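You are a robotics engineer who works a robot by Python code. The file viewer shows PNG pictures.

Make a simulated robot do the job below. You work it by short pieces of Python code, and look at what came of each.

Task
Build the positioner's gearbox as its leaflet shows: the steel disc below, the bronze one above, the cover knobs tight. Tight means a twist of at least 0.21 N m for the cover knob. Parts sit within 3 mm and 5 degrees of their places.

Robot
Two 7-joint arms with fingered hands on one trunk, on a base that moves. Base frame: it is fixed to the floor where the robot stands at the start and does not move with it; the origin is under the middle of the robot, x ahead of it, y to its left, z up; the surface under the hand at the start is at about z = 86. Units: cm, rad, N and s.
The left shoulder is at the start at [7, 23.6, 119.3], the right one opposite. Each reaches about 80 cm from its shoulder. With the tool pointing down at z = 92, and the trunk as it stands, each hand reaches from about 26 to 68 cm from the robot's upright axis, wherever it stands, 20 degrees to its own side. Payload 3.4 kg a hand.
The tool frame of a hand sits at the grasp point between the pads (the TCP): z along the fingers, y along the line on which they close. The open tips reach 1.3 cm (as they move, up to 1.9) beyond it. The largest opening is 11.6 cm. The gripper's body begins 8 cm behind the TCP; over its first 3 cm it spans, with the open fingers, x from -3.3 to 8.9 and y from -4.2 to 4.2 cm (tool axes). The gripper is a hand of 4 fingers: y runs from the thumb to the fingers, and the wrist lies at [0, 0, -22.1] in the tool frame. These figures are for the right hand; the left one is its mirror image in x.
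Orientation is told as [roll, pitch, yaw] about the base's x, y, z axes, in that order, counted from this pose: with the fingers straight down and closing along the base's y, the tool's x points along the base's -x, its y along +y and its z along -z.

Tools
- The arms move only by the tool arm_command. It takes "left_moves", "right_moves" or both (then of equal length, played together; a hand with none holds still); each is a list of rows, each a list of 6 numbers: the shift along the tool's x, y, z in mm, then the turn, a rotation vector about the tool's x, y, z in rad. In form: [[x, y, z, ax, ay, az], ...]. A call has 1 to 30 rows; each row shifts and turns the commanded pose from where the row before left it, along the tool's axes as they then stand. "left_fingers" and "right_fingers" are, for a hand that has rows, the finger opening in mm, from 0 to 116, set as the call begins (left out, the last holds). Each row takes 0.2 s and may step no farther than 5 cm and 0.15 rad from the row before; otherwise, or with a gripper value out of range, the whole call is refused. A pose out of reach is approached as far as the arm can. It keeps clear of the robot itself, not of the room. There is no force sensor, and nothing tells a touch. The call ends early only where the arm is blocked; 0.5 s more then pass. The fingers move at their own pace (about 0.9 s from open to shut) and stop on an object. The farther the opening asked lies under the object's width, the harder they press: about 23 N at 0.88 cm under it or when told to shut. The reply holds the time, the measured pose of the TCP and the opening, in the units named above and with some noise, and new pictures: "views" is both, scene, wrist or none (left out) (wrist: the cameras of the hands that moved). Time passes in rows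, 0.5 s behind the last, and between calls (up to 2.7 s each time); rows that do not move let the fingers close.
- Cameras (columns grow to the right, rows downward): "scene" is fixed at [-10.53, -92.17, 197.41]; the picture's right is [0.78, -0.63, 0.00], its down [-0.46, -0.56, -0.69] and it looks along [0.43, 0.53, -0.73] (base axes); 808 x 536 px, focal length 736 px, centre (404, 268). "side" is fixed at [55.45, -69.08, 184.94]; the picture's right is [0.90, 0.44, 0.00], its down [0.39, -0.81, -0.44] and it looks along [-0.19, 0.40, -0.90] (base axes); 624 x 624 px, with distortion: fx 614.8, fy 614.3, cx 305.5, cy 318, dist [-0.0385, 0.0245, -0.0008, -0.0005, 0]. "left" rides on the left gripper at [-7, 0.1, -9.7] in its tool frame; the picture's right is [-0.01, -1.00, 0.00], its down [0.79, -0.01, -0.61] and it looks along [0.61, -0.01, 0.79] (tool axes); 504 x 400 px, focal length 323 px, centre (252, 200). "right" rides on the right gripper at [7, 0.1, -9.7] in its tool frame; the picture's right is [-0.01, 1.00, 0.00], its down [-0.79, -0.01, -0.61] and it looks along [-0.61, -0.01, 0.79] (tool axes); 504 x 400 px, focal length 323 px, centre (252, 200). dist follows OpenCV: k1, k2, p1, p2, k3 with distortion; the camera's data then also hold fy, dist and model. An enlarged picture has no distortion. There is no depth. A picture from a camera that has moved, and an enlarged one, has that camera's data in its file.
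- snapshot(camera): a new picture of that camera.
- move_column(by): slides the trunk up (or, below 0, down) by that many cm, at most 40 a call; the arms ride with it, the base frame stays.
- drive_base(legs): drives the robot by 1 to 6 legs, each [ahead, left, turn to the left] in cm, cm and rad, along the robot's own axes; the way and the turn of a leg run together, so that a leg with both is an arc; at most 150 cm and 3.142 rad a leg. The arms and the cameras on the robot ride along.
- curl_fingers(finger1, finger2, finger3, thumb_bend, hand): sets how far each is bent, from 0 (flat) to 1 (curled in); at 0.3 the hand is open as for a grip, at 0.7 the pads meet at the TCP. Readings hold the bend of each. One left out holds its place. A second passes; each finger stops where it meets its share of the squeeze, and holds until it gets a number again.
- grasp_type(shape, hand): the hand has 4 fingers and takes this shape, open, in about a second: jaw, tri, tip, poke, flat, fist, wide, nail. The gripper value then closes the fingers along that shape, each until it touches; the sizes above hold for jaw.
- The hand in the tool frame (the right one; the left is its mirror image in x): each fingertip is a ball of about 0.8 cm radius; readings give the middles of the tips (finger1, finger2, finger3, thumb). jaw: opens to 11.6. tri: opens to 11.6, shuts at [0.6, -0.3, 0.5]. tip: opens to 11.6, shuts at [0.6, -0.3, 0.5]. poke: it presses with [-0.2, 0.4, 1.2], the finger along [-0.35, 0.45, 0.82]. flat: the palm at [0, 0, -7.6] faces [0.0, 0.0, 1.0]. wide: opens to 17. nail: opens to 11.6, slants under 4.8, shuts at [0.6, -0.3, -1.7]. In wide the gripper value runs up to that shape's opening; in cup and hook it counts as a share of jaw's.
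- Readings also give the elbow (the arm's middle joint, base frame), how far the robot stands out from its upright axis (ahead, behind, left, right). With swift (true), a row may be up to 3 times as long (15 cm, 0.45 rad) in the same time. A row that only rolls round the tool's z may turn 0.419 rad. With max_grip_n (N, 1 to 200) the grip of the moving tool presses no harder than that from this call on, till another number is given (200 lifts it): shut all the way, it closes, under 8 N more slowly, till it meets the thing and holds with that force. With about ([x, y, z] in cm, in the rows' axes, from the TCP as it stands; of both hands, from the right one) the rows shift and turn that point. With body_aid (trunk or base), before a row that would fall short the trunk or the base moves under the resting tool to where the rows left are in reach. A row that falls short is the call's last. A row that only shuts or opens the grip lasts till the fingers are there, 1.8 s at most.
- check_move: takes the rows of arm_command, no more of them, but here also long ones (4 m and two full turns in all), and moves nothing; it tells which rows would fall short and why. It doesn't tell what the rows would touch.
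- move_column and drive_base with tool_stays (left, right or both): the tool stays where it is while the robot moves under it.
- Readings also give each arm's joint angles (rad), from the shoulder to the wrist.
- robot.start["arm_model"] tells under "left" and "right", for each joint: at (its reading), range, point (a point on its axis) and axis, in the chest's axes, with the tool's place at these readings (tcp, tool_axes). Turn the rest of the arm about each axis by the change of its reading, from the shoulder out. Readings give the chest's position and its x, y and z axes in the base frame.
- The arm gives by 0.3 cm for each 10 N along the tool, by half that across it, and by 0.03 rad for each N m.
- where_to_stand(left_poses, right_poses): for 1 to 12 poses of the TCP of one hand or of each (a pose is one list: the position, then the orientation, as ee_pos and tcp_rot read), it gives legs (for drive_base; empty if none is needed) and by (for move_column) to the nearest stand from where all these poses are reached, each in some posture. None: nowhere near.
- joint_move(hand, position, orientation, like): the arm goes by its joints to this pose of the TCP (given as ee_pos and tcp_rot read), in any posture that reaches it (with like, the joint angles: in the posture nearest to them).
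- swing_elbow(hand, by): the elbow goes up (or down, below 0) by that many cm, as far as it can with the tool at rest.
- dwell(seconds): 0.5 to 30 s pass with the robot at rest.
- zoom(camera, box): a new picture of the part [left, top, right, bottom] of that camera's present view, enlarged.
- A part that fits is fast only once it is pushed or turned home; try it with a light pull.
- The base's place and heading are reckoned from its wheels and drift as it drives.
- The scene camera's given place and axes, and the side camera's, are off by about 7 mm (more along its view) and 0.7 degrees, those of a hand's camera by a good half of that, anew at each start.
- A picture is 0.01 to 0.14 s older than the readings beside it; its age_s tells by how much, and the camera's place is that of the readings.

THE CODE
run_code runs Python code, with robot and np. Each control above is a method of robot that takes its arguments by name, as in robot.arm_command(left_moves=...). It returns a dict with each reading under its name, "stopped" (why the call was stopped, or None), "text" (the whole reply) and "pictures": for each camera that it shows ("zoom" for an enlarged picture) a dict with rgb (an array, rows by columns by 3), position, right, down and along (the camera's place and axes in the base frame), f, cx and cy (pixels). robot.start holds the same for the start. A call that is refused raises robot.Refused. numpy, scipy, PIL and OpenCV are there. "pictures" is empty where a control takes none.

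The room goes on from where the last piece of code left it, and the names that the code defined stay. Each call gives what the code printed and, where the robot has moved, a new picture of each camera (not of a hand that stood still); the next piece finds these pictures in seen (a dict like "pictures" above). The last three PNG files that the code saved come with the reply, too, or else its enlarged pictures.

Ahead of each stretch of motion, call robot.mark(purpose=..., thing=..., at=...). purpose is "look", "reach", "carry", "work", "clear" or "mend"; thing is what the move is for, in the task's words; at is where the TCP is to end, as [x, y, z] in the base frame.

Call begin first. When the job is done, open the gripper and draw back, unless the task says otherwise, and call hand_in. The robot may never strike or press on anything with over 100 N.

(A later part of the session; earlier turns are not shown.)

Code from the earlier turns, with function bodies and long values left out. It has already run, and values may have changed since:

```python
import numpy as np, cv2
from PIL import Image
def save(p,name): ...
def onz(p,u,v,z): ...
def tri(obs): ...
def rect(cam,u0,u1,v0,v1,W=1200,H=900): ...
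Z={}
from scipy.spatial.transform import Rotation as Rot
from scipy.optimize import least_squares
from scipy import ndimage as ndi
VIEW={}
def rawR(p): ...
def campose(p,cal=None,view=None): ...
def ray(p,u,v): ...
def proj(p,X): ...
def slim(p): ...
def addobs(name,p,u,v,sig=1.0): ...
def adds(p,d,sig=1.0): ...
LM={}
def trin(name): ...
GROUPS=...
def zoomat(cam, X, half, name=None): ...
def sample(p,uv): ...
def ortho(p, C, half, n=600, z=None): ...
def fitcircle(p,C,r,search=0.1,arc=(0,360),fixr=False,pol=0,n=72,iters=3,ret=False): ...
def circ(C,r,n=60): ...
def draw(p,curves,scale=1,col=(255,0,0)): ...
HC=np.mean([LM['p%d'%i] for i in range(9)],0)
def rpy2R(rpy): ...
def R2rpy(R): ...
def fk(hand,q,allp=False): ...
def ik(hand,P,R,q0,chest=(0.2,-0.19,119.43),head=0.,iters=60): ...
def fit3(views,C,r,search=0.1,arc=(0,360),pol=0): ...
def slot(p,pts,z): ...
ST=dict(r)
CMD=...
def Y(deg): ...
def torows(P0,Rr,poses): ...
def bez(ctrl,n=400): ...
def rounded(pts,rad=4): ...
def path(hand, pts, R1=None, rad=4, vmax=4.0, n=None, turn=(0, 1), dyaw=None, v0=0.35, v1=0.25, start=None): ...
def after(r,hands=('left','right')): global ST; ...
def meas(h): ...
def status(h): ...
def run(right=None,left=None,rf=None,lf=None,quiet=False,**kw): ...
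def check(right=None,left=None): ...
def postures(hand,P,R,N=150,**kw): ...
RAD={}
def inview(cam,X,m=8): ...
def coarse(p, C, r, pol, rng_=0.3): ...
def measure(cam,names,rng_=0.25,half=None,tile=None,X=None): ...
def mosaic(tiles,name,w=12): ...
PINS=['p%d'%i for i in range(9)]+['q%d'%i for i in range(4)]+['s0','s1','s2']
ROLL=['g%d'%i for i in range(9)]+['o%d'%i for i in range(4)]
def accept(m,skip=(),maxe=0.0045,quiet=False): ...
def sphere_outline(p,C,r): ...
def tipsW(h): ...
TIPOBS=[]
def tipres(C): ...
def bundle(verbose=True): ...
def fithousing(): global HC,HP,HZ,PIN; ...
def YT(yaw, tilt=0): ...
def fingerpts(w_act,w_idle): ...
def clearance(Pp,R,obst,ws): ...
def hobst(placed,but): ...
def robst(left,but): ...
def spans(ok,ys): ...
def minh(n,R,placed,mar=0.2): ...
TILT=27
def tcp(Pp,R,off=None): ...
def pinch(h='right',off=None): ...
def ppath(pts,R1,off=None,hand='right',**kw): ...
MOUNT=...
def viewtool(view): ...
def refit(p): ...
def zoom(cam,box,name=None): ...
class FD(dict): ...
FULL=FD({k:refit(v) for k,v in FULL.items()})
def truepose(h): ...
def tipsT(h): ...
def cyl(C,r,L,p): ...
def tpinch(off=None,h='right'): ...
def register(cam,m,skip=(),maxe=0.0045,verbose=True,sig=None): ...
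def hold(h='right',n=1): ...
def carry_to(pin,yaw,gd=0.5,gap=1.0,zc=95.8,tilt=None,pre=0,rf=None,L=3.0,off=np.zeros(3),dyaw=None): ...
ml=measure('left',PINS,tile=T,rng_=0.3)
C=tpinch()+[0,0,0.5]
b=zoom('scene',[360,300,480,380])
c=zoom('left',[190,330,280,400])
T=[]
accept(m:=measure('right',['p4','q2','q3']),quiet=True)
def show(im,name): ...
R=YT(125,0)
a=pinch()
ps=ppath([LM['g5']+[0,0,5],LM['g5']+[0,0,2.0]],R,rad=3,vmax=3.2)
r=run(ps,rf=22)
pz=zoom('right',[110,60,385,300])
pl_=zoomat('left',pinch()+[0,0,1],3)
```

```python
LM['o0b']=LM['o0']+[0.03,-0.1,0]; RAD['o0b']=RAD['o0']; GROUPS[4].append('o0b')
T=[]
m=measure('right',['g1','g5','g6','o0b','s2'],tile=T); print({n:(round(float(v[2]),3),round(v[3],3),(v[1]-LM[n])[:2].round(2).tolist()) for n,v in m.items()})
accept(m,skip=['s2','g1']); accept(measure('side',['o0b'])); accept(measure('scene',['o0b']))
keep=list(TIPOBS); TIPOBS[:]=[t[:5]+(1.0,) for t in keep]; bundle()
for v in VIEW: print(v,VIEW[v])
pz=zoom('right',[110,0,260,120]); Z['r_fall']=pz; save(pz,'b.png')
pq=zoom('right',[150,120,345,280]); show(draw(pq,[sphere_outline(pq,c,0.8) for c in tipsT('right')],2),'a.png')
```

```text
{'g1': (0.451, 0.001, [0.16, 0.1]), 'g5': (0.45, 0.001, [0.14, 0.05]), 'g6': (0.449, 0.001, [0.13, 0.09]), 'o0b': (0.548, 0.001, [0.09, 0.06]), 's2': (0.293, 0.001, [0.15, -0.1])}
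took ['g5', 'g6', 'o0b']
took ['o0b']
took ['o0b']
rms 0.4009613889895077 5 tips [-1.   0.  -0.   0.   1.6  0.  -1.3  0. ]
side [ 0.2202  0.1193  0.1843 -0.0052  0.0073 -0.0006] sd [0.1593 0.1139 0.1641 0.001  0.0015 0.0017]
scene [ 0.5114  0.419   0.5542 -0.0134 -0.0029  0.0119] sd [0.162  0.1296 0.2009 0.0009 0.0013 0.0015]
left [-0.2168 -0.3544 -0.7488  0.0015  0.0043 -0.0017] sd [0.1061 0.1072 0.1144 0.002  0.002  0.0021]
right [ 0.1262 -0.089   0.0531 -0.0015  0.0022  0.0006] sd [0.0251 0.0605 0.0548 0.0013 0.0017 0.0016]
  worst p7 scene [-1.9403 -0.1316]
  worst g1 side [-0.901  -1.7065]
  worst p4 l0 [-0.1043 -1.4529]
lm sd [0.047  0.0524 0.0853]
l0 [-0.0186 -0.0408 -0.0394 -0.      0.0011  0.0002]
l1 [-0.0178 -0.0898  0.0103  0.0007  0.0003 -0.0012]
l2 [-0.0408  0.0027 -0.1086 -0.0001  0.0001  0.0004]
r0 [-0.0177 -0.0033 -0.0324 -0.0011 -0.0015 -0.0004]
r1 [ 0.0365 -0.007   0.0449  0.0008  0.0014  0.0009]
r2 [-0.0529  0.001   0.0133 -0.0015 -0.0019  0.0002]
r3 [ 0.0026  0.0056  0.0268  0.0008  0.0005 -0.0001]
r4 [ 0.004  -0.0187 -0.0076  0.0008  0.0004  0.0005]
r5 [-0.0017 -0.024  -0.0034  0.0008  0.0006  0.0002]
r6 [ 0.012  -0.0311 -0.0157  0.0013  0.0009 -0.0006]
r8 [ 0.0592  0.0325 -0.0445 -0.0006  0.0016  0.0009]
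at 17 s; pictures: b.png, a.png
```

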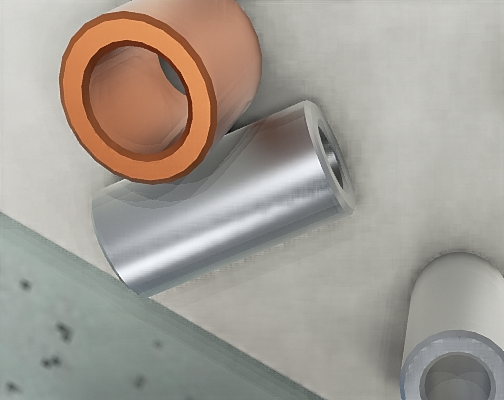

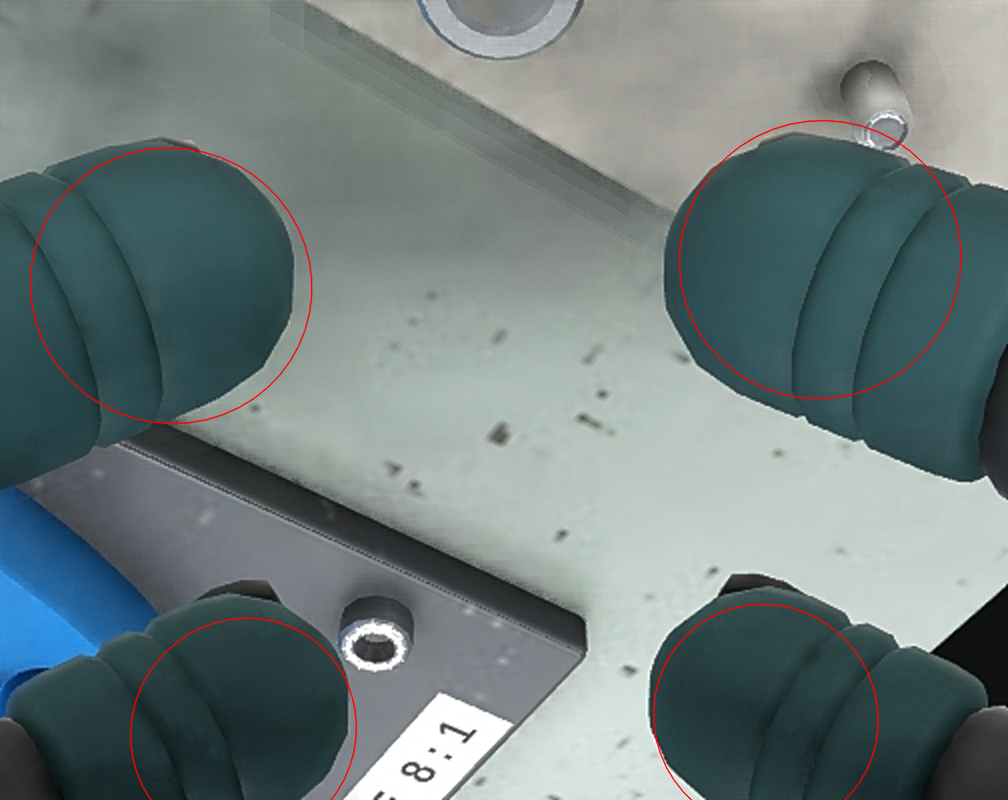

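```python
TIPOBS[:]=[t[:4]+(0.05/t[1][2],0.1/t[1][2]) for t in keep]
for c,(u,v) in zip([[1.9,1.88,-1.72],[1.9,-1.88,-1.72]],[(665+141,278),(294-141,285.5)]):
    Yc=(np.array(c)-MOUNT['right'][0])@MOUNT['right'][1]
    TIPOBS.append(('right',Yc,(u/2-pq['cx'])/pq['f'],(v/2-pq['cy'])/pq['f'],0.04/Yc[2],0.04/Yc[2]))
bundle(); fithousing()
def edgefit(p,curves,x0,prior,search=(10,6,4,3),sig=0.5):
    # curves(x) -> list of (N,3) polylines; fits x to image edges along their normals
    x=np.array(x0,float); x00=x.copy(); H,W=p['rgb'].shape[:2]
    for se in search:
        cs=[proj(p,c) for c in curves(x)]; U=np.vstack(cs); Tn=np.vstack([np.gradient(c,axis=0) for c in cs]); Tn/=np.linalg.norm(Tn,axis=1)[:,None]+1e-12
        N=np.stack([Tn[:,1],-Tn[:,0]],1); s=np.arange(-se-1,se+1.01,0.25)
        I=sum(sample(p,U[:,None]+N[:,None]*s[None,:,None]+Tn[:,None]*t) for t in(-1,0,1))/3
        g=np.linalg.norm(ndi.gaussian_filter1d(I,3,axis=1,order=1),axis=2); g[:,:4]=0;g[:,-4:]=0
        g2=g*np.exp(-0.5*(s/(se*1.0))**2)[None]; k=np.clip(g2.argmax(1),1,len(s)-2); i=np.arange(len(U)); a,b,c=g[i,k-1],g[i,k],g[i,k+1]
        E=U+N*(s[k]+0.25*np.clip(0.5*(a-c)/np.minimum(a-2*b+c,-1e-9),-1,1))[:,None]
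        w=np.clip(b/1.5,0,1)*((U>2).all(1)&(U[:,0]<W-2)&(U[:,1]<H-2))
        f=lambda x:np.r_[w*((np.vstack([proj(p,c) for c in curves(x)])-E)*N).sum(1)/sig,(x-x00)/prior]
        so=least_squares(f,x,loss='cauchy',f_scale=max(1.5,se/2),x_scale=prior); x=so.x
    r=np.abs(so.fun[:len(U)])*sig
    return x,float(np.median(r[w>0.3])) if (w>0.3).any() else 9,float(((r<0.8)&(w>0.3)).mean())
def rollercurves(p,Ro,Ri,L=3.0):
    o,_=campose(p)
    def f(x):
        C=x[:3]; ax=np.array([x[3],x[4],-1.]);ax/=np.linalg.norm(ax)
        h=(o-C)-ax*((o-C)@ax); dist=np.linalg.norm(h); h/=dist; s=np.cross(ax,h)
        ring=lambda c,r,a0,a1,n:c+r*(np.outer(np.cos(np.linspace(a0,a1,n)),h)+np.outer(np.sin(np.linspace(a0,a1,n)),s))
        t=np.linspace(1.5,L-0.15,10)[:,None]; be=np.arccos(Ro/dist)
        return [ring(C,Ri,0,2*np.pi,48),ring(C,Ro-0.045,-0.9,0.9,12),ring(C,Ro-0.045,np.pi-0.9,np.pi+0.9,12),
                C+ax*t+Ro*(np.cos(be)*h+np.sin(be)*s),C+ax*t+Ro*(np.cos(be)*h-np.sin(be)*s),ring(C+ax*(L-0.045),Ro,-1.3,1.3,20)]
    return f
def fitroller(kind,C0,name=None,cam='right',rng_=0.3):
    Ro,Ri=(0.698,0.452) if kind in'gp' else (0.798,0.552)
    p=zoomat(cam,np.array(C0)-[0,0,1.3],2.2); c=coarse(p,C0,Ri,0,rng_); c,rr,e=fitcircle(p,c,Ri,0.06)
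    o,_=campose(p); c=o+(c-o)*np.clip(Ri/rr,0.97,1.03)
    f=rollercurves(p,Ro,Ri); x,e,inl=edgefit(p,f,np.r_[c,0,0],np.array([.3,.3,.3,.1,.1]),search=(9,6,4,3,2))
    if name: show(draw(p,f(x),2),name)
    return x,e,inl
def inhand(kind,off,name=None,gd=0.6):
    P,R=truepose('right'); Pp=P+R@off; x,e,inl=fitroller(kind,Pp+[0,0,gd],name)
    yaw=R2rpy(R)[2]; Rz=Rot.from_euler('z',yaw).as_matrix()
    d=Rz.T@(x[:3]-Pp); t=Rz.T@np.r_[x[3:],0]
    print('t',ST['clock'],'top rel. pinch (away from cam, left, up)',d.round(3),'tilt',t[:2].round(3),'fit',round(e,2),round(inl,2))
    return x
PN=np.array([1.9,0,-1.75])
m=measure('right',['g1','g5','g6','o0b']); register('right',m)
print(fitroller('g',LM['g5']),LM['g5'])
R=CMD['right'][1]; tg=LM['g5']-[0,0,0.65]; d=tg-tpinch(PN); print(d); p0_=pinch('right',PN)
robot.mark(purpose='reach',thing='grey roller',at=tcp(tg,R,PN).tolist())
r=run(ppath([p0_+d*[1,1,0.5],p0_+d],R,off=PN,n=4,rad=0.5))
x=inhand('g',PN,'a.png')
```

```text
rms 0.4017009665870072 1 tips [-1.1  0.2 -0.5  1.   0.5  1.1 -1.3  0.5  0.5 -0.4  1.4 -0.7]
side [ 0.1928  0.1229  0.2363 -0.0051  0.0075  0.0001] sd [0.1584 0.1106 0.1649 0.001  0.0015 0.0017]
scene [ 0.455   0.4151  0.6059 -0.0135 -0.0025  0.0125] sd [0.1598 0.1211 0.2016 0.0009 0.0013 0.0015]
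left [-0.196  -0.3441 -0.7325  0.0016  0.0039 -0.0013] sd [0.1061 0.1016 0.111  0.002  0.002  0.0021]
right [ 0.1587 -0.0904  0.0527 -0.0016  0.0015  0.001 ] sd [0.0251 0.0273 0.0449 0.0013 0.0017 0.0016]
  worst p7 scene [-1.937  -0.1279]
  worst g1 side [-0.8458 -1.7404]
  worst p4 l0 [-0.1074 -1.4544]
lm sd [0.0473 0.0518 0.0574]
housing [40.6851 -8.3107  0.0276  6.1814  3.3883  8.5801] 1.5823505873130321 z 91.08481614637019 92.7839562969319 [40.6849 -8.3131 88.0468] res 0.01394114356262488
reg right [ 0.053  0.037 -0.034 -0.001  0.002  0.   ] {'g1': [0.2, -0.4], 'g5': [-0.1, 0.7], 'g6': [0.5, 0.2], 'o0b': [-0.3, -0.2]}
(array([ 37.7084, -27.7427,  89.6785,   0.0033,  -0.0085]), 0.5898280602895367, 0.625) [ 37.725  -27.7699  89.7875]
[-0.0485  0.0044 -4.9648]
right t 19.0 pos [ 36.29 -26.3   87.35] rpy [-0.001, 0.0, 2.179] err [-0.28 -0.05 -0.09] [ 0.001 -0.001 -0.003] w 2.2 stop None
   tips [[1.98, 1.9, -1.69], [-1.87, 1.9, -1.74], [-1.91, -1.85, -1.8], [1.85, -1.85, -1.71]] q [0.574, 1.196, -0.84, 2.224, -1.96, 1.583, 0.288] chest [0.31, -0.12, 119.25]
t 19.0 top rel. pinch (away from cam, left, up) [-0.087 -0.201  0.635] tilt [ 0.003 -0.002] fit 0.4 0.76
at 19 s; pictures: scene, right, side, a.png
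```

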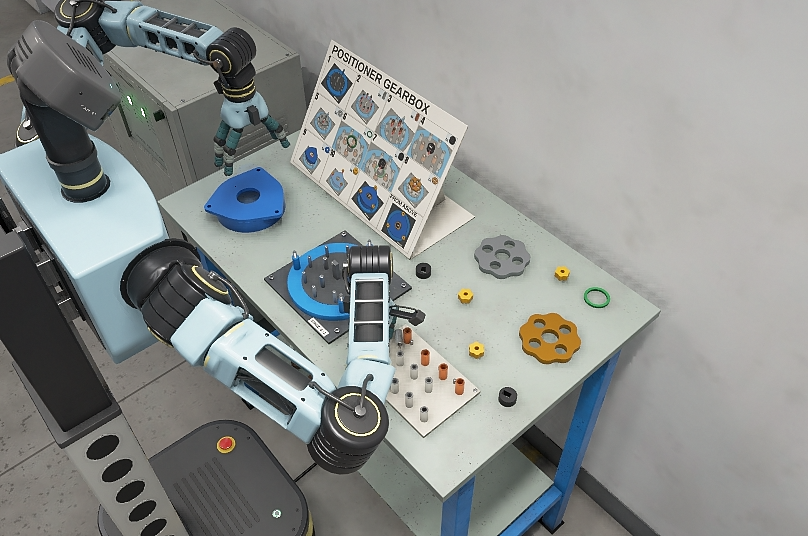

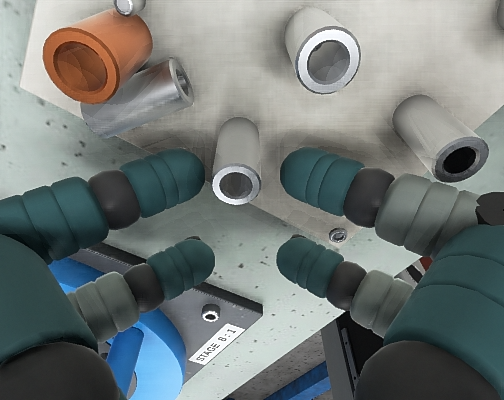

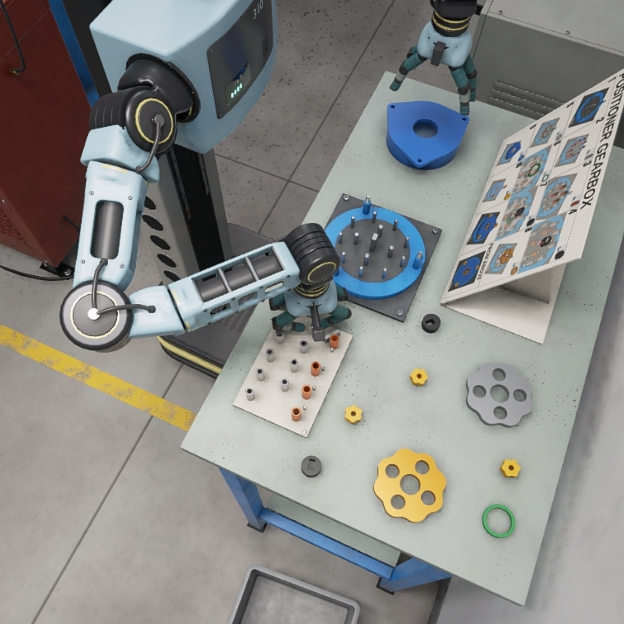

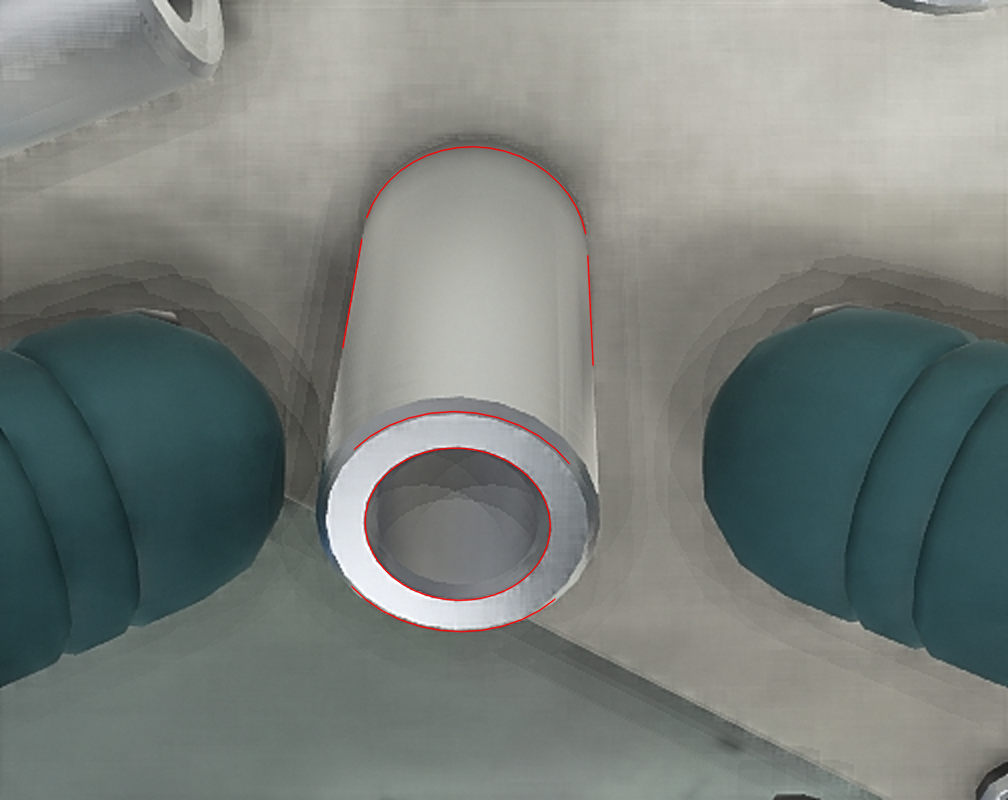

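```python
def nudge(d,h='right',n=1,**kw):
    P,R=CMD[h]; ps=[(P+np.array(d)*(i+1)/n,R) for i in range(n)]
    return run(**{h:ps},**kw)
d=(x[:3]-tpinch(PN))*[1,1,0]; print(d)
nudge(d)
x=inhand('g',PN)
```

```text
[0.2147 0.0437 0.    ]
right t 19.6 pos [ 36.75 -26.17  87.35] rpy [-0.001, 0.0, 2.179] err [-0.03  0.03 -0.09] [ 0.001 -0.001 -0.003] w 2.2 stop None
   tips [[1.98, 1.9, -1.69], [-1.87, 1.9, -1.74], [-1.91, -1.85, -1.8], [1.85, -1.85, -1.71]] q [0.579, 1.187, -0.838, 2.213, -1.96, 1.588, 0.283] chest [0.32, -0.12, 119.25]
t 19.6 top rel. pinch (away from cam, left, up) [0.052 0.026 0.593] tilt [ 0.002 -0.002] fit 0.44 0.84
at 20 s; pictures: scene, side, 324_zoom.png
```

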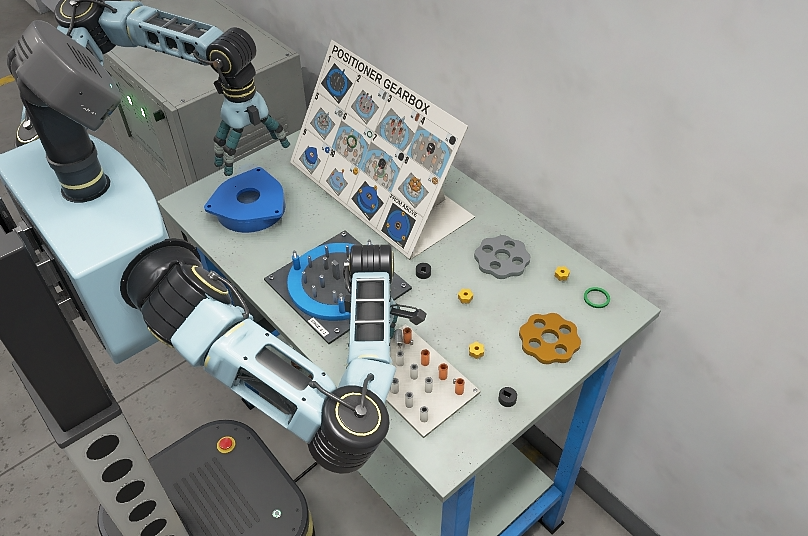

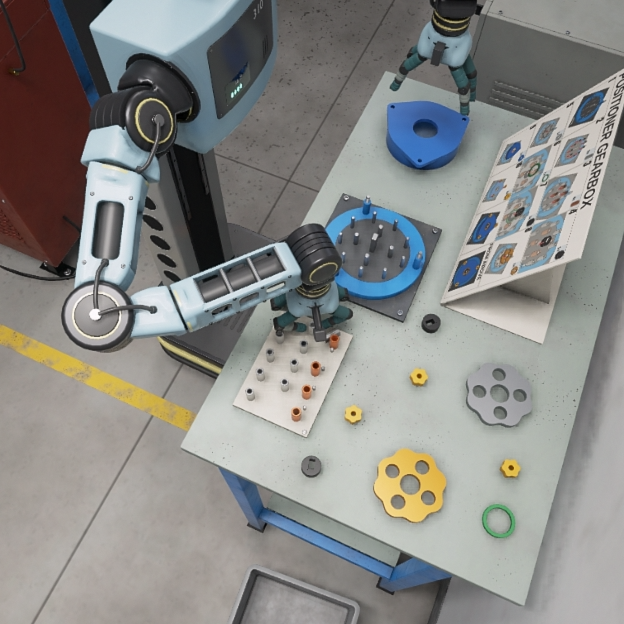

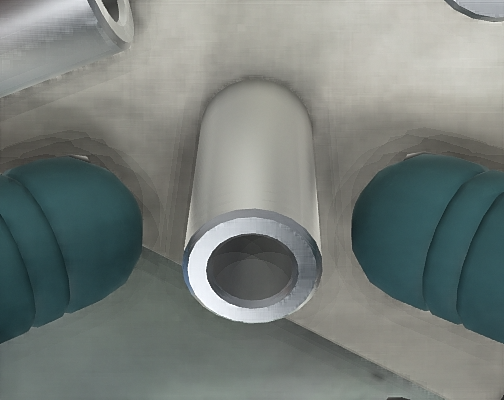

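```python
r=run(hold(),rf=0,max_grip_n=3)
x=inhand('g',PN,'a.png')
```

```text
right t 20.8 pos [ 36.75 -26.18  87.36] rpy [-0.001, 0.0, 2.179] err [-0.03  0.02 -0.08] [ 0.001 -0.001 -0.003] w 0.72 stop None
   tips [[1.91, 1.32, -1.69], [-1.97, 0.68, -1.76], [-1.86, -0.64, -1.76], [1.93, -1.28, -1.79]] q [0.579, 1.187, -0.838, 2.213, -1.96, 1.588, 0.283] chest [0.31, -0.12, 119.25]
t 20.8 top rel. pinch (away from cam, left, up) [0.039 0.001 0.683] tilt [-0.008 -0.025] fit 0.43 0.85
at 21 s; pictures: scene, right, side, a.png
```

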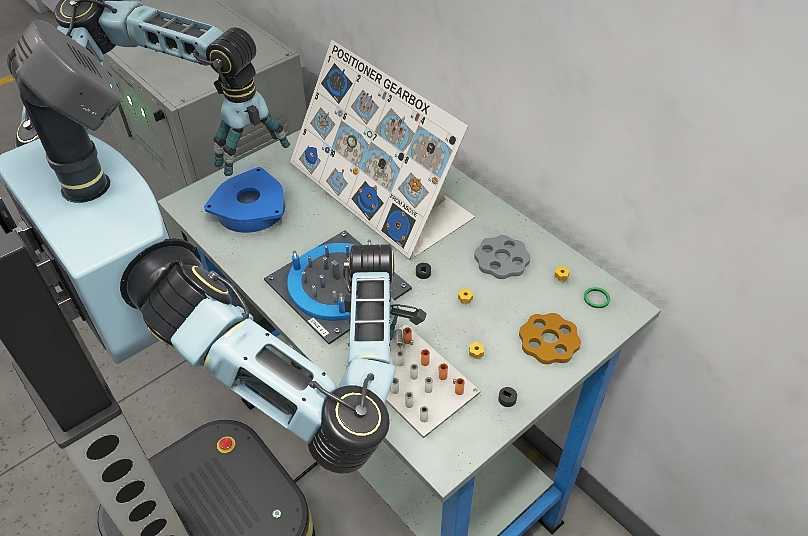

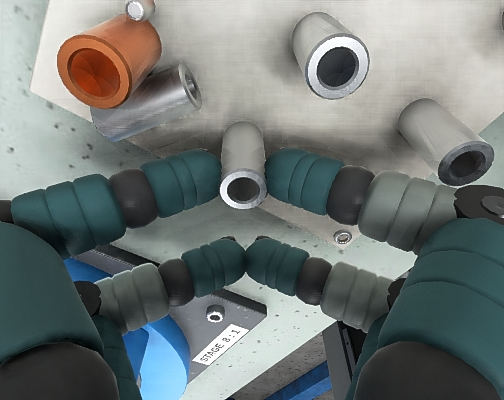

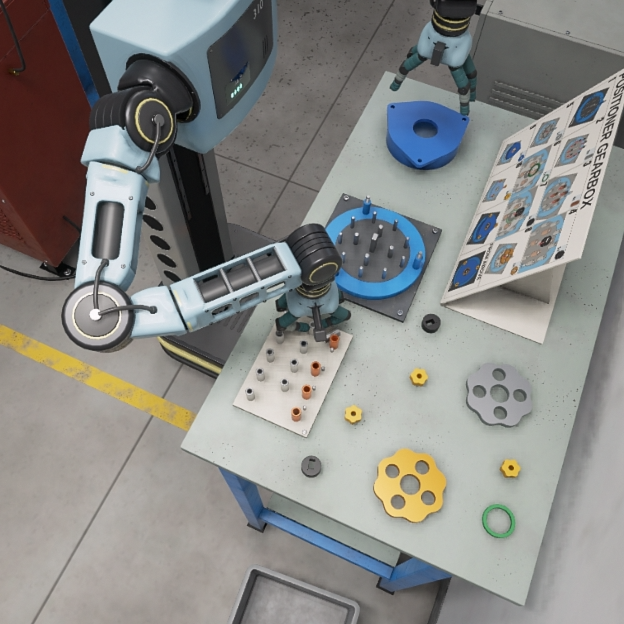

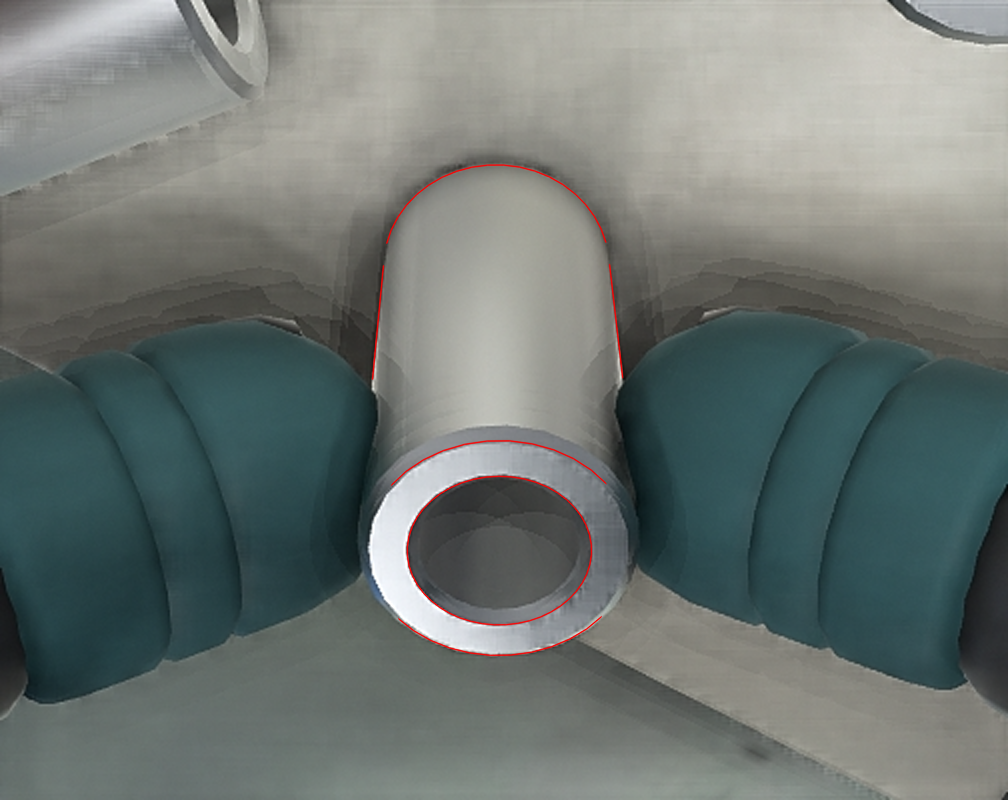

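```python
nudge([0,0,0.5])
x=inhand('g',PN)
r=robot.dwell(seconds=2); after(r); status('right')
x=inhand('g',PN,'a.png')
```

```text
right t 21.5 pos [ 36.73 -26.24  87.91] rpy [-0.002, 0.0, 2.179] err [-0.05 -0.04 -0.03] [ 0.001 -0.002 -0.003] w 0.6 stop None
   tips [[1.91, 1.32, -1.69], [-1.97, 0.68, -1.76], [-1.86, -0.64, -1.76], [1.86, -1.38, -1.71]] q [0.588, 1.187, -0.833, 2.215, -1.95, 1.6, 0.283] chest [0.31, -0.12, 119.25]
t 21.5 top rel. pinch (away from cam, left, up) [0.021 0.002 0.656] tilt [ 0.011 -0.   ] fit 0.42 0.88
right t 23.5 pos [ 36.73 -26.23  87.92] rpy [-0.001, 0.0, 2.179] err [-0.05 -0.03 -0.02] [ 0.001 -0.001 -0.003] w 0.6 stop None
   tips [[1.91, 1.32, -1.69], [-1.97, 0.68, -1.76], [-1.86, -0.64, -1.76], [1.86, -1.38, -1.71]] q [0.59, 1.187, -0.833, 2.215, -1.948, 1.6, 0.283] chest [0.31, -0.12, 119.25]
t 23.5 top rel. pinch (away from cam, left, up) [ 0.03  -0.003  0.648] tilt [0.008 0.006] fit 0.4 0.83
at 24 s; pictures: scene, right, side, a.png
```

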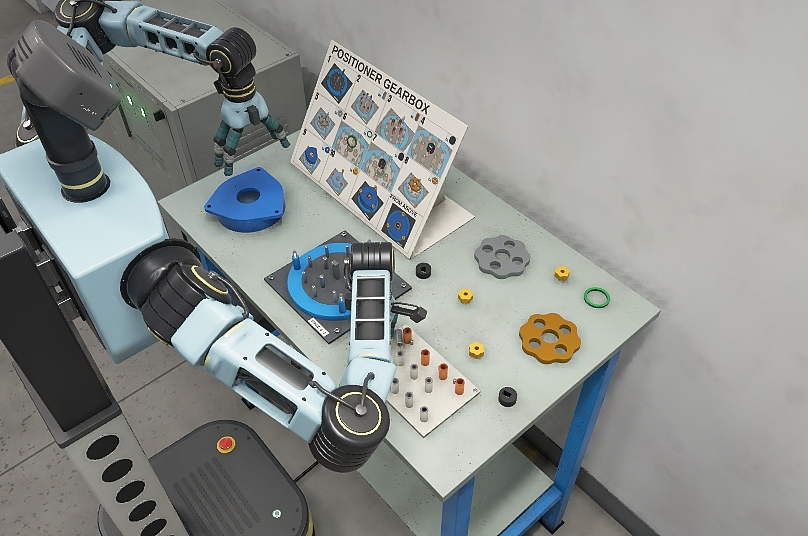

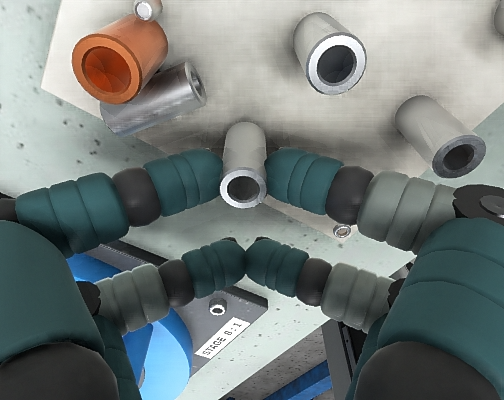

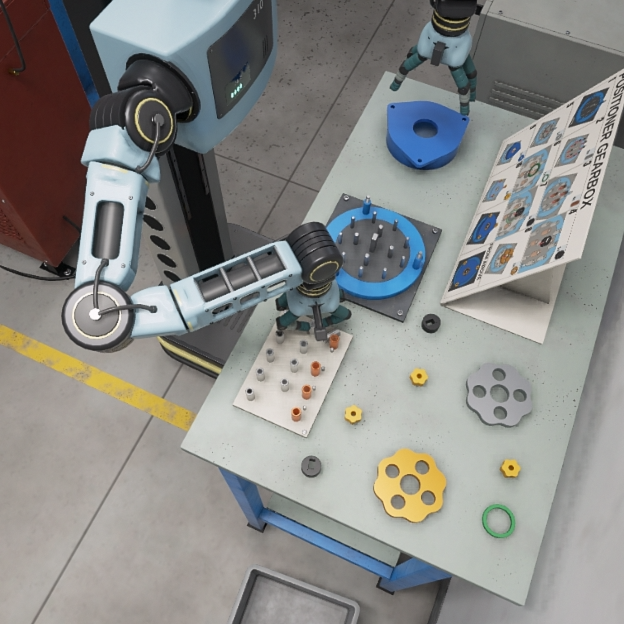

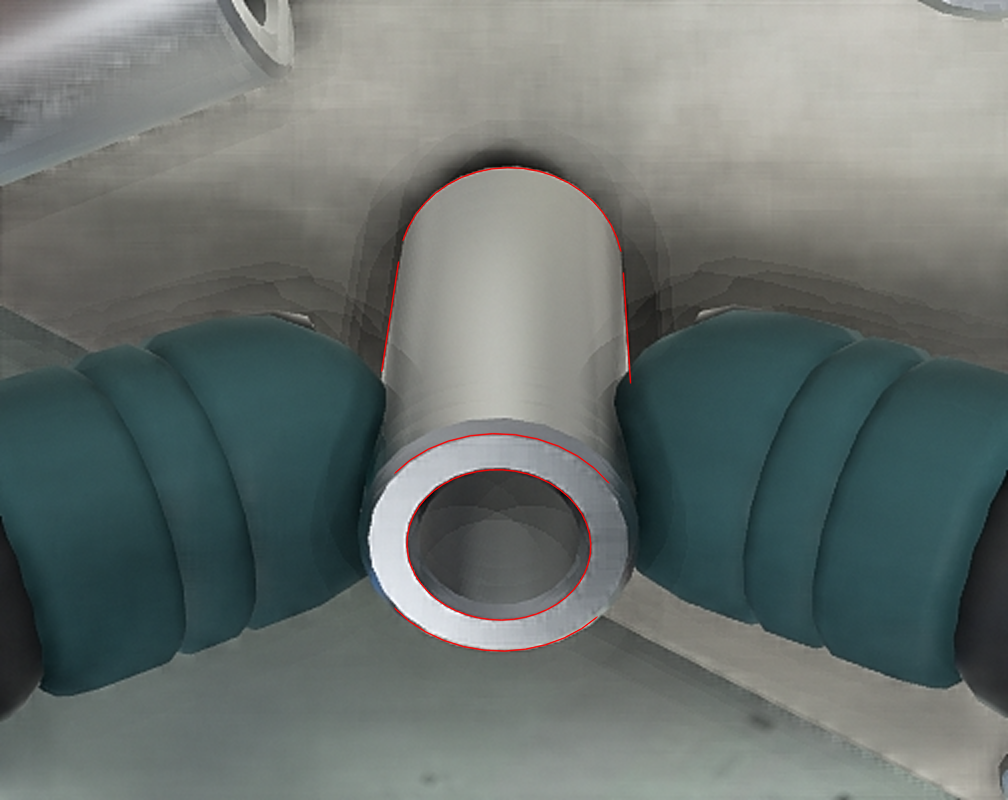

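```python
def fingerpts(w_act,w_idle,shape=None):
    shape=shape or SHAPE; pts=[];rad=[]; th=0.68 if shape=='tip' else 1.05; z0=0.5 if shape=='tip' else -1.75
    for x,w in((1.9,w_act),(-1.9,w_idle)):
        for sg in(1,-1):
            c=np.array([x,sg*(w/2+0.8),z0]); d=np.array([0,sg*np.sin(th),-np.cos(th)])
            for t,rr in[(0,.8),(.5,.83),(1,.86),(1.5,.88),(2,.88),(2.7,.92),(3.4,1.0),(4.2,1.05),(5,1.15)]: pts.append(c+d*t);rad.append(rr)
            for dx in(-.3,.3): pts.append(c+[dx,-sg*0.85*np.sin(th-0.5),0.85*np.cos(th-0.5)]);rad.append(0.18)
    return np.array(pts),np.array(rad)
SHAPE='nail'; PINCH=PN; GD=0.6
def minh(n,R,placed,mar=0.2):
    w=1.4 if n[0]=='p' else 1.6; ob=hobst(placed,n)
    for h in np.arange(0,2.6,0.1):
        if clearance(PIN[n]+[0,0,h-GD],R,ob,[(w-.35,-.3),(w+.4,w+.4)])>mar: return h
    return 2.6
ys=np.arange(-10,300,10)
for SHAPE,PINCH in [('tip',np.array([1.9,0,.5])),('nail',PN)]:
  for lab,pl in [('bare',[]),('full',PINS[:9])]:
    print(SHAPE,lab,' '.join('%3d'%y for y in ys))
    for n in PINS[:9] if lab=='bare' else PINS[:13]:
        print(n,'      ',' '.join('%3d'%round(10*minh(n,YT(y,0),pl if n[0]=='p' else PINS[:13])) for y in ys))
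```

```text
tip bare -10   0  10  20  30  40  50  60  70  80  90 100 110 120 130 140 150 160 170 180 190 200 210 220 230 240 250 260 270 280 290
p0         11  24  26  26  26  26  23  12  16  19  26  26  26  26  26  26  18  16  18  13  11  18  17  19  19  19  19  19  26  26  26
p1         26  26  16   0   3  10  11   8   0   0   0  10  16  19  19  19  19  19  18  18   2  13  19  19  19  19  19  19  22  26  26
p2         18  13   2   0   0   0   0   0   0   0   0   0   0   6   8  10  16  19  19  19  19  19  18  19  18  19  18  17   9  18  17
p3         19  19  19  19  26  26  26  26  26  26  10   0  11  24  26  26  26  26  23  11  16  19  26  26  26  26  26  26  10  14  18
p4         11  18  17  19  22  26  26  26  26  26  26  26  26  26  16   0   3  10  11   8   0   1   4  10  16  19  19  19  19  19  19
p5          9  12  17  17  18  18  17  19  19  19  19  19  18  13  10   4   0   0   0   0   0   0   0   0   0   6   3  10  16  19  19
p6         26  26  26  26  19  19  18  19  18  18  18  19  19  18  19  19  26  26  26  26  26  26  10   0  11  24  26  26  26  26  23
p7         16  19  19  19  19  19  18  18  12  16  13  17  13  18  17  19  22  26  26  26  26  26  26  26  26  26  16   0   3  10  11
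p8          0   6   3  10  16  19  19  19  19  19  18  18  17  19  17  19  19  19  19  19  19  19  19  19  18  13   2   0   0   0   0
tip full -10   0  10  20  30  40  50  60  70  80  90 100 110 120 130 140 150 160 170 180 190 200 210 220 230 240 250 260 270 280 290
p0         11  24  26  26  26  26  23  15  19  19  26  26  26  26  26  26  18  16  18  13  11  18  19  19  19  19  19  19  26  26  26
p1         26  26  16   0   3  10  11   8   0   0   5  15  19  19  19  19  19  19  19  18   9  13  19  19  19  19  19  19  22  26  26
p2         19  16   9   0   0   0   1   0   0   0   1   0   0   6   8  15  19  19  19  19  19  19  19  19  18  19  18  17   9  18  19
p3         19  19  19  19  26  26  26  26  26  26  10   0  11  24  26  26  26  26  23  15  19  19  26  26  26  26  26  26  10  14  18
p4         11  18  19  19  22  26  26  26  26  26  26  26  26  26  16   0   3  10  11   8   0   1   5  15  19  19  19  19  19  19  19
p5          9  12  17  17  18  18  19  19  19  19  19  19  19  16  10   4   0   0   1   0   0   0   1   0   0   6   5  15  19  19  19
p6         26  26  26  26  19  19  18  19  18  18  19  19  19  19  19  19  26  26  26  26  26  26  10   0  11  24  26  26  26  26  23
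p7         19  19  19  19  19  19  19  18  12  16  13  17  13  18  19  19  22  26  26  26  26  26  26  26  26  26  16   0   3  10  11
p8          0   6   5  15  19  19  19  19  19  19  19  18  17  19  17  19  19  19  19  19  19  19  19  19  19  16   9   0   0   0   1
q0         26  18  26  26  26  26  19  19  23  26  26  26  24  19  20  26  26  26  26  26  26  26  26  26  25  19  23  26  26  26  24
q1         26  26  26  24  19  19  19  19  19  19  14  19  19  19  19  19  19  23  26  26  26  24  19  20  26  26  26  26  26  26  26
q2         26  26  26  26  26  26  25  19  23  26  26  26  24  19  19  19  19  19  16  18  19  19  19  19  18  19  23  26  26  26  24
q3         26  26  26  24  19  20  26  26  26  26  26  26  26  26  26  25  19  23  26  26  26  24  19  19  19  16  16  19  18  19  18
nail bare -10   0  10  20  30  40  50  60  70  80  90 100 110 120 130 140 150 160 170 180 190 200 210 220 230 240 250 260 270 280 290
p0         11  25  26  26  26  26  25  13  16  18  26  26  26  26  26  26  16  17  16  13  11  22  23  21  17  18  17  18  26  26  26
p1         26  26  23   5  15  21  22  20   0   0   5  12  16  18  17  18  17  20  23  23   8  13  17  21  22  22  23  21  26  26  26
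p2         17  14   8   5   0   4   6   5  11  12   6   9  17  19  14  12  16  18  17  18  17  20  23  23  18  17  17  14   9  22  23
p3         17  18  17  18  26  26  26  26  26  26  10   5  11  25  26  26  26  26  25  12  16  18  26  26  26  26  26  26  10  14  17
p4         22  22  23  21  26  26  26  26  26  26  26  26  26  26  23   5  15  21  22  20   0   8   9  12  16  18  17  18  17  20  23
p5         14  12  15  17  17  22  23  21  17  18  17  18  17  14  12   7   0   4   6   5  11  12   6   9  17  19  14  12  16  18  17
p6         26  26  26  26  17  18  16  16  17  22  23  21  17  18  17  18  26  26  26  26  26  26  10   5  11  25  26  26  26  26  25
p7         16  18  17  18  17  20  23  23  12  14  16  21  22  22  23  21  26  26  26  26  26  26  26  26  26  26  23   5  15  21  22
p8         17  19  14  12  16  18  17  18  17  20  23  23  17  17  16  18  18  22  23  21  17  18  17  18  17  14   8   6   1   4   6
nail full -10   0  10  20  30  40  50  60  70  80  90 100 110 120 130 140 150 160 170 180 190 200 210 220 230 240 250 260 270 280 290
p0         11  25  26  26  26  26  25  15  17  18  26  26  26  26  26  26  16  17  16  13  11  22  23  21  18  18  18  18  26  26  26
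p1         26  26  23   8  15  21  22  20   4   0  10  15  16  18  18  18  18  20  23  23  11  13  17  21  22  22  23  21  26  26  26
p2         17  16  11   5   2   7   8   8  11  12   8   9  17  19  14  15  17  18  18  18  18  20  23  23  18  17  17  14  10  22  23
p3         18  18  18  18  26  26  26  26  26  26  10   8  11  25  26  26  26  26  25  15  17  18  26  26  26  26  26  26  11  14  17
p4         22  22  23  21  26  26  26  26  26  26  26  26  26  26  23   8  15  21  22  20   4   8  10  15  17  18  18  18  18  20  23
p5         14  12  15  17  17  22  23  21  18  18  18  18  17  16  12   7   2   7   8   8  11  12   8   9  17  19  14  15  17  18  18
p6         26  26  26  26  17  18  16  16  17  22  23  21  18  18  18  18  26  26  26  26  26  26  10   8  11  25  26  26  26  26  25
p7         17  18  18  18  18  20  23  23  12  14  16  21  22  22  23  21  26  26  26  26  26  26  26  26  26  26  23   8  15  21  22
p8         17  19  14  15  17  18  18  18  18  20  23  23  17  17  16  18  18  22  23  21  18  18  18  18  17  16  11   6   2   7   8
q0         26  17  26  26  26  26  26  20  26  26  26  26  26  22  23  26  26  26  26  26  26  26  26  26  25  20  26  26  26  26  26
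q1         26  26  26  26  22  18  18  18  18  19  23  25  22  18  18  18  20  26  26  26  26  26  22  23  26  26  26  26  26  26  26
q2         26  26  26  26  26  26  25  20  26  26  26  26  26  22  18  18  18  17  14  17  17  18  18  17  17  20  26  26  26  26  26
q3         26  26  26  26  22  23  26  26  26  26  26  26  26  26  26  25  20  26  26  26  26  26  22  18  18  16  16  25  24  20  16
at 24 s; pictures: none, as the robot has not moved
```

```python
SHAPE='nail'; PINCH=PN
carry_to('p5',150,gd=0.65,gap=0.8,tilt=0,zc=95.6)
x=inhand('g',PN,'a.png',gd=0.65)
T=[]
m=measure('right',PINS,tile=T,rng_=0.25); print({n:(round(float(v[2]),3),round(v[3],3),(v[1]-PIN[n])[:2].round(2).tolist()) for n,v in m.items()})
mosaic(T,'b.png',8)
```

```text
right t 26.1 pos [32.95 -8.61 92.51] rpy [0.001, 0.001, 2.621] err [-0.03 -0.01  0.03] [-0.001 -0.     0.003] w 0.59 stop None
   tips [[1.91, 1.32, -1.69], [-1.97, 0.68, -1.76], [-1.86, -0.64, -1.76], [1.86, -1.38, -1.71]] q [1.107, 0.665, -1.309, 2.257, -1.878, 1.77, 0.463] chest [0.24, 0.1, 119.28]
t 26.1 top rel. pinch (away from cam, left, up) [ 0.078 -0.01   0.604] tilt [-0.016  0.001] fit 0.32 0.86
{'p3': (0.255, 0.005, [0.05, 0.05]), 'p4': (0.188, 0.002, [0.04, 0.08]), 'p5': (0.206, 0.007, [0.2, -0.23]), 'p6': (0.206, 0.002, [0.05, 0.01]), 'q1': (0.378, 0.004, [0.07, 0.06]), 'q2': (0.341, 0.008, [0.07, 0.02]), 's1': (0.317, 0.009, [0.14, 0.09])}
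at 26 s; pictures: scene, right, side, a.png, b.png
```

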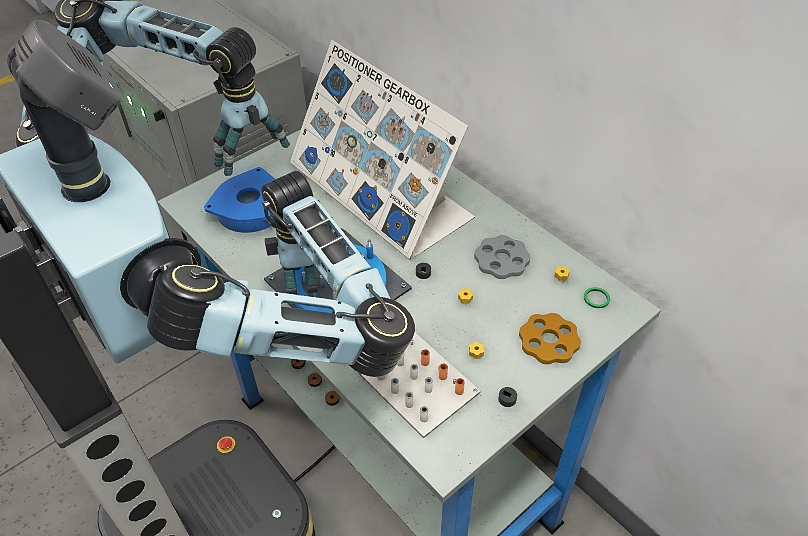

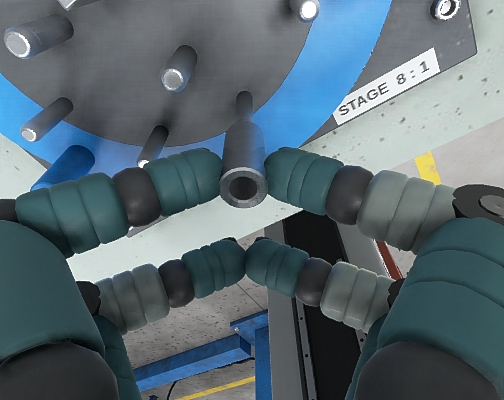

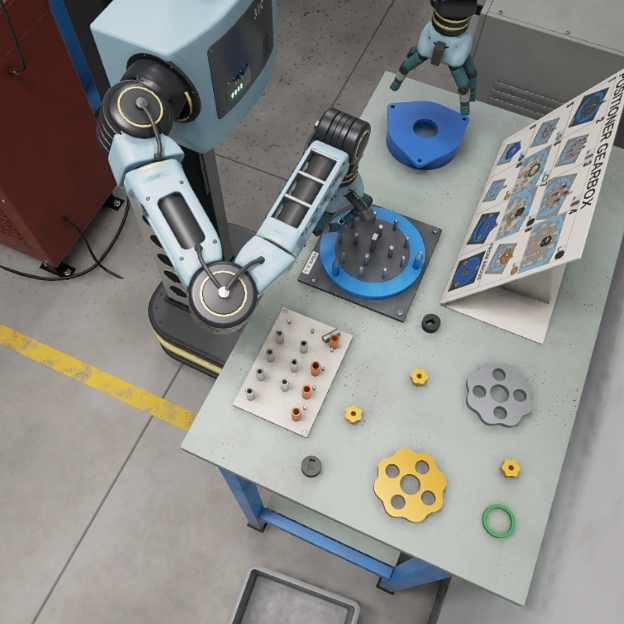

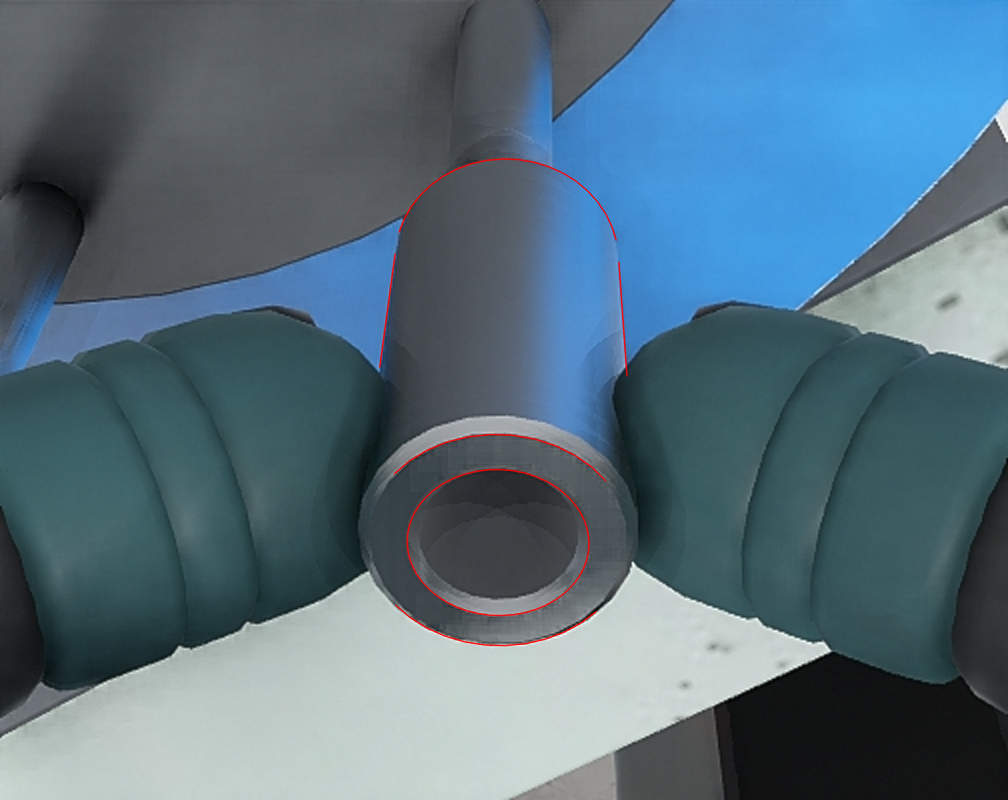

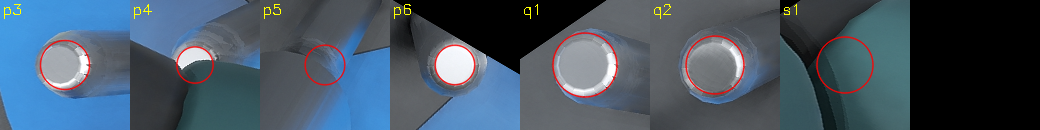

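```python
PR={'p':0.34,'q':0.44}; PLACED=[]
FLOORZ=lambda: HZ-3.03
def handballs(h='right'):
    P,R=truepose(h); out=[]
    sh=ST[h+'_shape']
    for c in np.array(ST[h+'_fingertips']):
        sg=np.sign(c[1]) if abs(c[1])>0.2 else 1; w=abs(c[1])
        th=1.05 if c[2]<-1 else max(0,0.75-0.125*max(0,w-1.0))
        d=np.array([0,sg*np.sin(th),-np.cos(th)])
        for t in np.arange(0,5.6,0.5): out.append((P+R@(c+d*t),0.95+0.09*t))
        k=c+d*5.2; b=np.array([c[0],sg*3.0,-8.5])
        for t in np.linspace(0,1,8): out.append((P+R@(k+(b-k)*t),1.6))
    return out
def visible(p,X,occ):
    o,_=campose(p); D=X-o; L=np.linalg.norm(D,axis=1); D=D/L[:,None]; ok=np.ones(len(X),bool)
    for c,r in occ:
        t=D@(c-o); ok&=~((t>0)&(t<L)&(np.linalg.norm(o+D*t[:,None]-c,axis=1)<r))
    uv=proj(p,X); H,W=p['rgb'].shape[:2]; o,R=campose(p)
    return ok&(uv>4).all(1)&(uv[:,0]<W-4)&(uv[:,1]<H-4)&((X-o)@R[:,2]>2)
def housingmodel(p,extra_occ=(),low=None):
    # edge points with tangents, and the upright cylinders that hide them
    o,_=campose(p); pts=[];tan=[];own=[]; cyls=[]; zf=FLOORZ(); low=zf if low is None else low
    def addring(c,r,a0,a1,n,who):
        th=np.linspace(a0,a1,n,endpoint=False); pts.append(np.array(c)+r*np.stack([np.cos(th),np.sin(th),0*th],1)); tan.append(np.stack([-np.sin(th),np.cos(th),0*th],1)); own.extend([who]*n)
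    addring([*HC[:2],zf],6.985,0,2*np.pi,160,'fl')
    for n,c in PIN.items():
        h=(o-c)*[1,1,0]; dist=np.linalg.norm(h); h/=dist; s=np.cross([0,0,1],h); a=np.arctan2(h[1],h[0])
        if n[0]=='s': r,z0,z1=0.7,zf+0.3,HZ-0.2; cyls+=[(n,c,0.75,HZ),(n,c,0.45,c[2])]; addring(c,0.295,0,2*np.pi,14,n)
        elif n in PLACED: r=0.698 if n[0]=='p' else 0.798; z0,z1=low+0.3,HZ-0.3; cyls.append((n,c,r+.05,HZ))
        else: r=PR[n[0]]; z0,z1=low+0.3,HZ-0.7; cyls.append((n,c,r+.05,HZ))
        if dist<r*1.5 or (n in PLACED): continue
        be=np.arccos(r/dist)
        for sg in(1,-1):
            z=np.linspace(z0,z1,7); pts.append(np.r_[c[:2],0]+r*(np.cos(be)*h+sg*np.sin(be)*s)+np.outer(z,[0,0,1])); tan.append(np.tile([0,0,1.],(7,1))); own.extend([n]*7)
        if n[0]!='s': addring(c,0.2 if n[0]=='p' else 0.3,0,2*np.pi,14,n)
    cyls.append(('sh',HC,0.85,HZ+1.45))
    X=np.vstack(pts);Tn=np.vstack(tan);own=np.array(own); ok=visible(p,X,handballs('right')+handballs('left')+list(extra_occ))
    for n,c,r,zt in cyls:
        D=o-X; t=np.clip(((c[:2]-X[:,:2])*D[:,:2]).sum(1)/(D[:,:2]**2).sum(1),0,np.clip((zt-X[:,2])/D[:,2],0,1))
        ok&=~((np.linalg.norm(X[:,:2]+D[:,:2]*t[:,None]-c[:2],axis=1)<r)&(own!=n)&(X[:,2]<zt))
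    return X[ok],Tn[ok],own[ok]
def findedges(p,X,Tn,se):
    U=proj(p,X); T2=proj(p,X+0.01*Tn)-U; T2/=np.linalg.norm(T2,axis=1)[:,None]; N=np.stack([T2[:,1],-T2[:,0]],1); s=np.arange(-se-1,se+1.01,0.25)
    I=sum(sample(p,U[:,None]+N[:,None]*s[None,:,None]+T2[:,None]*t) for t in(-1,0,1))/3
    g=np.linalg.norm(ndi.gaussian_filter1d(I,3,axis=1,order=1),axis=2); g[:,:3]=0;g[:,-3:]=0
    k=np.clip((g*np.exp(-0.5*(s/se)**2)[None]).argmax(1),1,len(s)-2); i=np.arange(len(U)); a,b,c=g[i,k-1],g[i,k],g[i,k+1]
    return U+N*(s[k]+0.25*np.clip(0.5*(a-c)/np.minimum(a-2*b+c,-1e-9),-1,1))[:,None],N,np.clip(b/2,0,1)
def fitview(p,X,Tn,sg,search=(10,7,4,3,2),reset=True):
    view=p['view']; v=np.zeros(6) if reset or view not in VIEW else VIEW[view].copy(); VIEW[view]=v
    for se in search:
        E,N,w=findedges(p,X,Tn,se)
        def f(v):
            VIEW[view]=v; return np.r_[w*((proj(p,X)-E)*N).sum(1)/0.7,v/sg]
        so=least_squares(f,v,loss='cauchy',f_scale=max(1.2,se/2),x_scale=sg); v=so.x; r=f(v)[:len(X)]*0.7
    return v,r,w
def reghouse(cam='right',box=None,name=None,occ=(),sg=None,low=None,search=(10,7,4,3,2),reset=True):
    p=zoom(cam,box or [0,0,504,400]) if box!='full' else FULL[cam]
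    if reset: VIEW.pop(p['view'],None)
    X,Tn,own=housingmodel(p,occ,low); v,r,w=fitview(p,X,Tn,np.array([.1,.1,.1,.002,.002,.002]) if sg is None else np.array(sg),search,reset)
    print('housing reg',cam,v.round(3),'n',len(X),'med',np.median(np.abs(r[w>.3])).round(2),'inl',((np.abs(r)<.8)&(w>.3)).mean().round(2))
    if name: show(draw(p,list(X),2),name)
    return p,X,own,r,w
def rollocc(x): return [(x[:3]+np.array([x[3],x[4],-1])*t,0.85) for t in np.arange(0,3.1,0.4)]
xt=truepose('right'); xl=(x[:3]-xt[0])@xt[1]
p,X,own,r_,w=reghouse('right',[90,0,400,200],'b.png',rollocc(x))
P,R=truepose('right'); top=P+R@xl; bot=top+3*np.r_[x[3:],-1]; print('top-pin',top-PIN['p5'],'bottom-pin',bot-PIN['p5'])
```

```text
housing reg right [ 0.028 -0.033  0.098 -0.     0.001  0.002] n 106 med 0.43 inl 0.8
top-pin [-0.1471  0.0281  3.6873] bottom-pin [-0.1073  0.002   0.6873]
at 26 s; pictures: b.png
```

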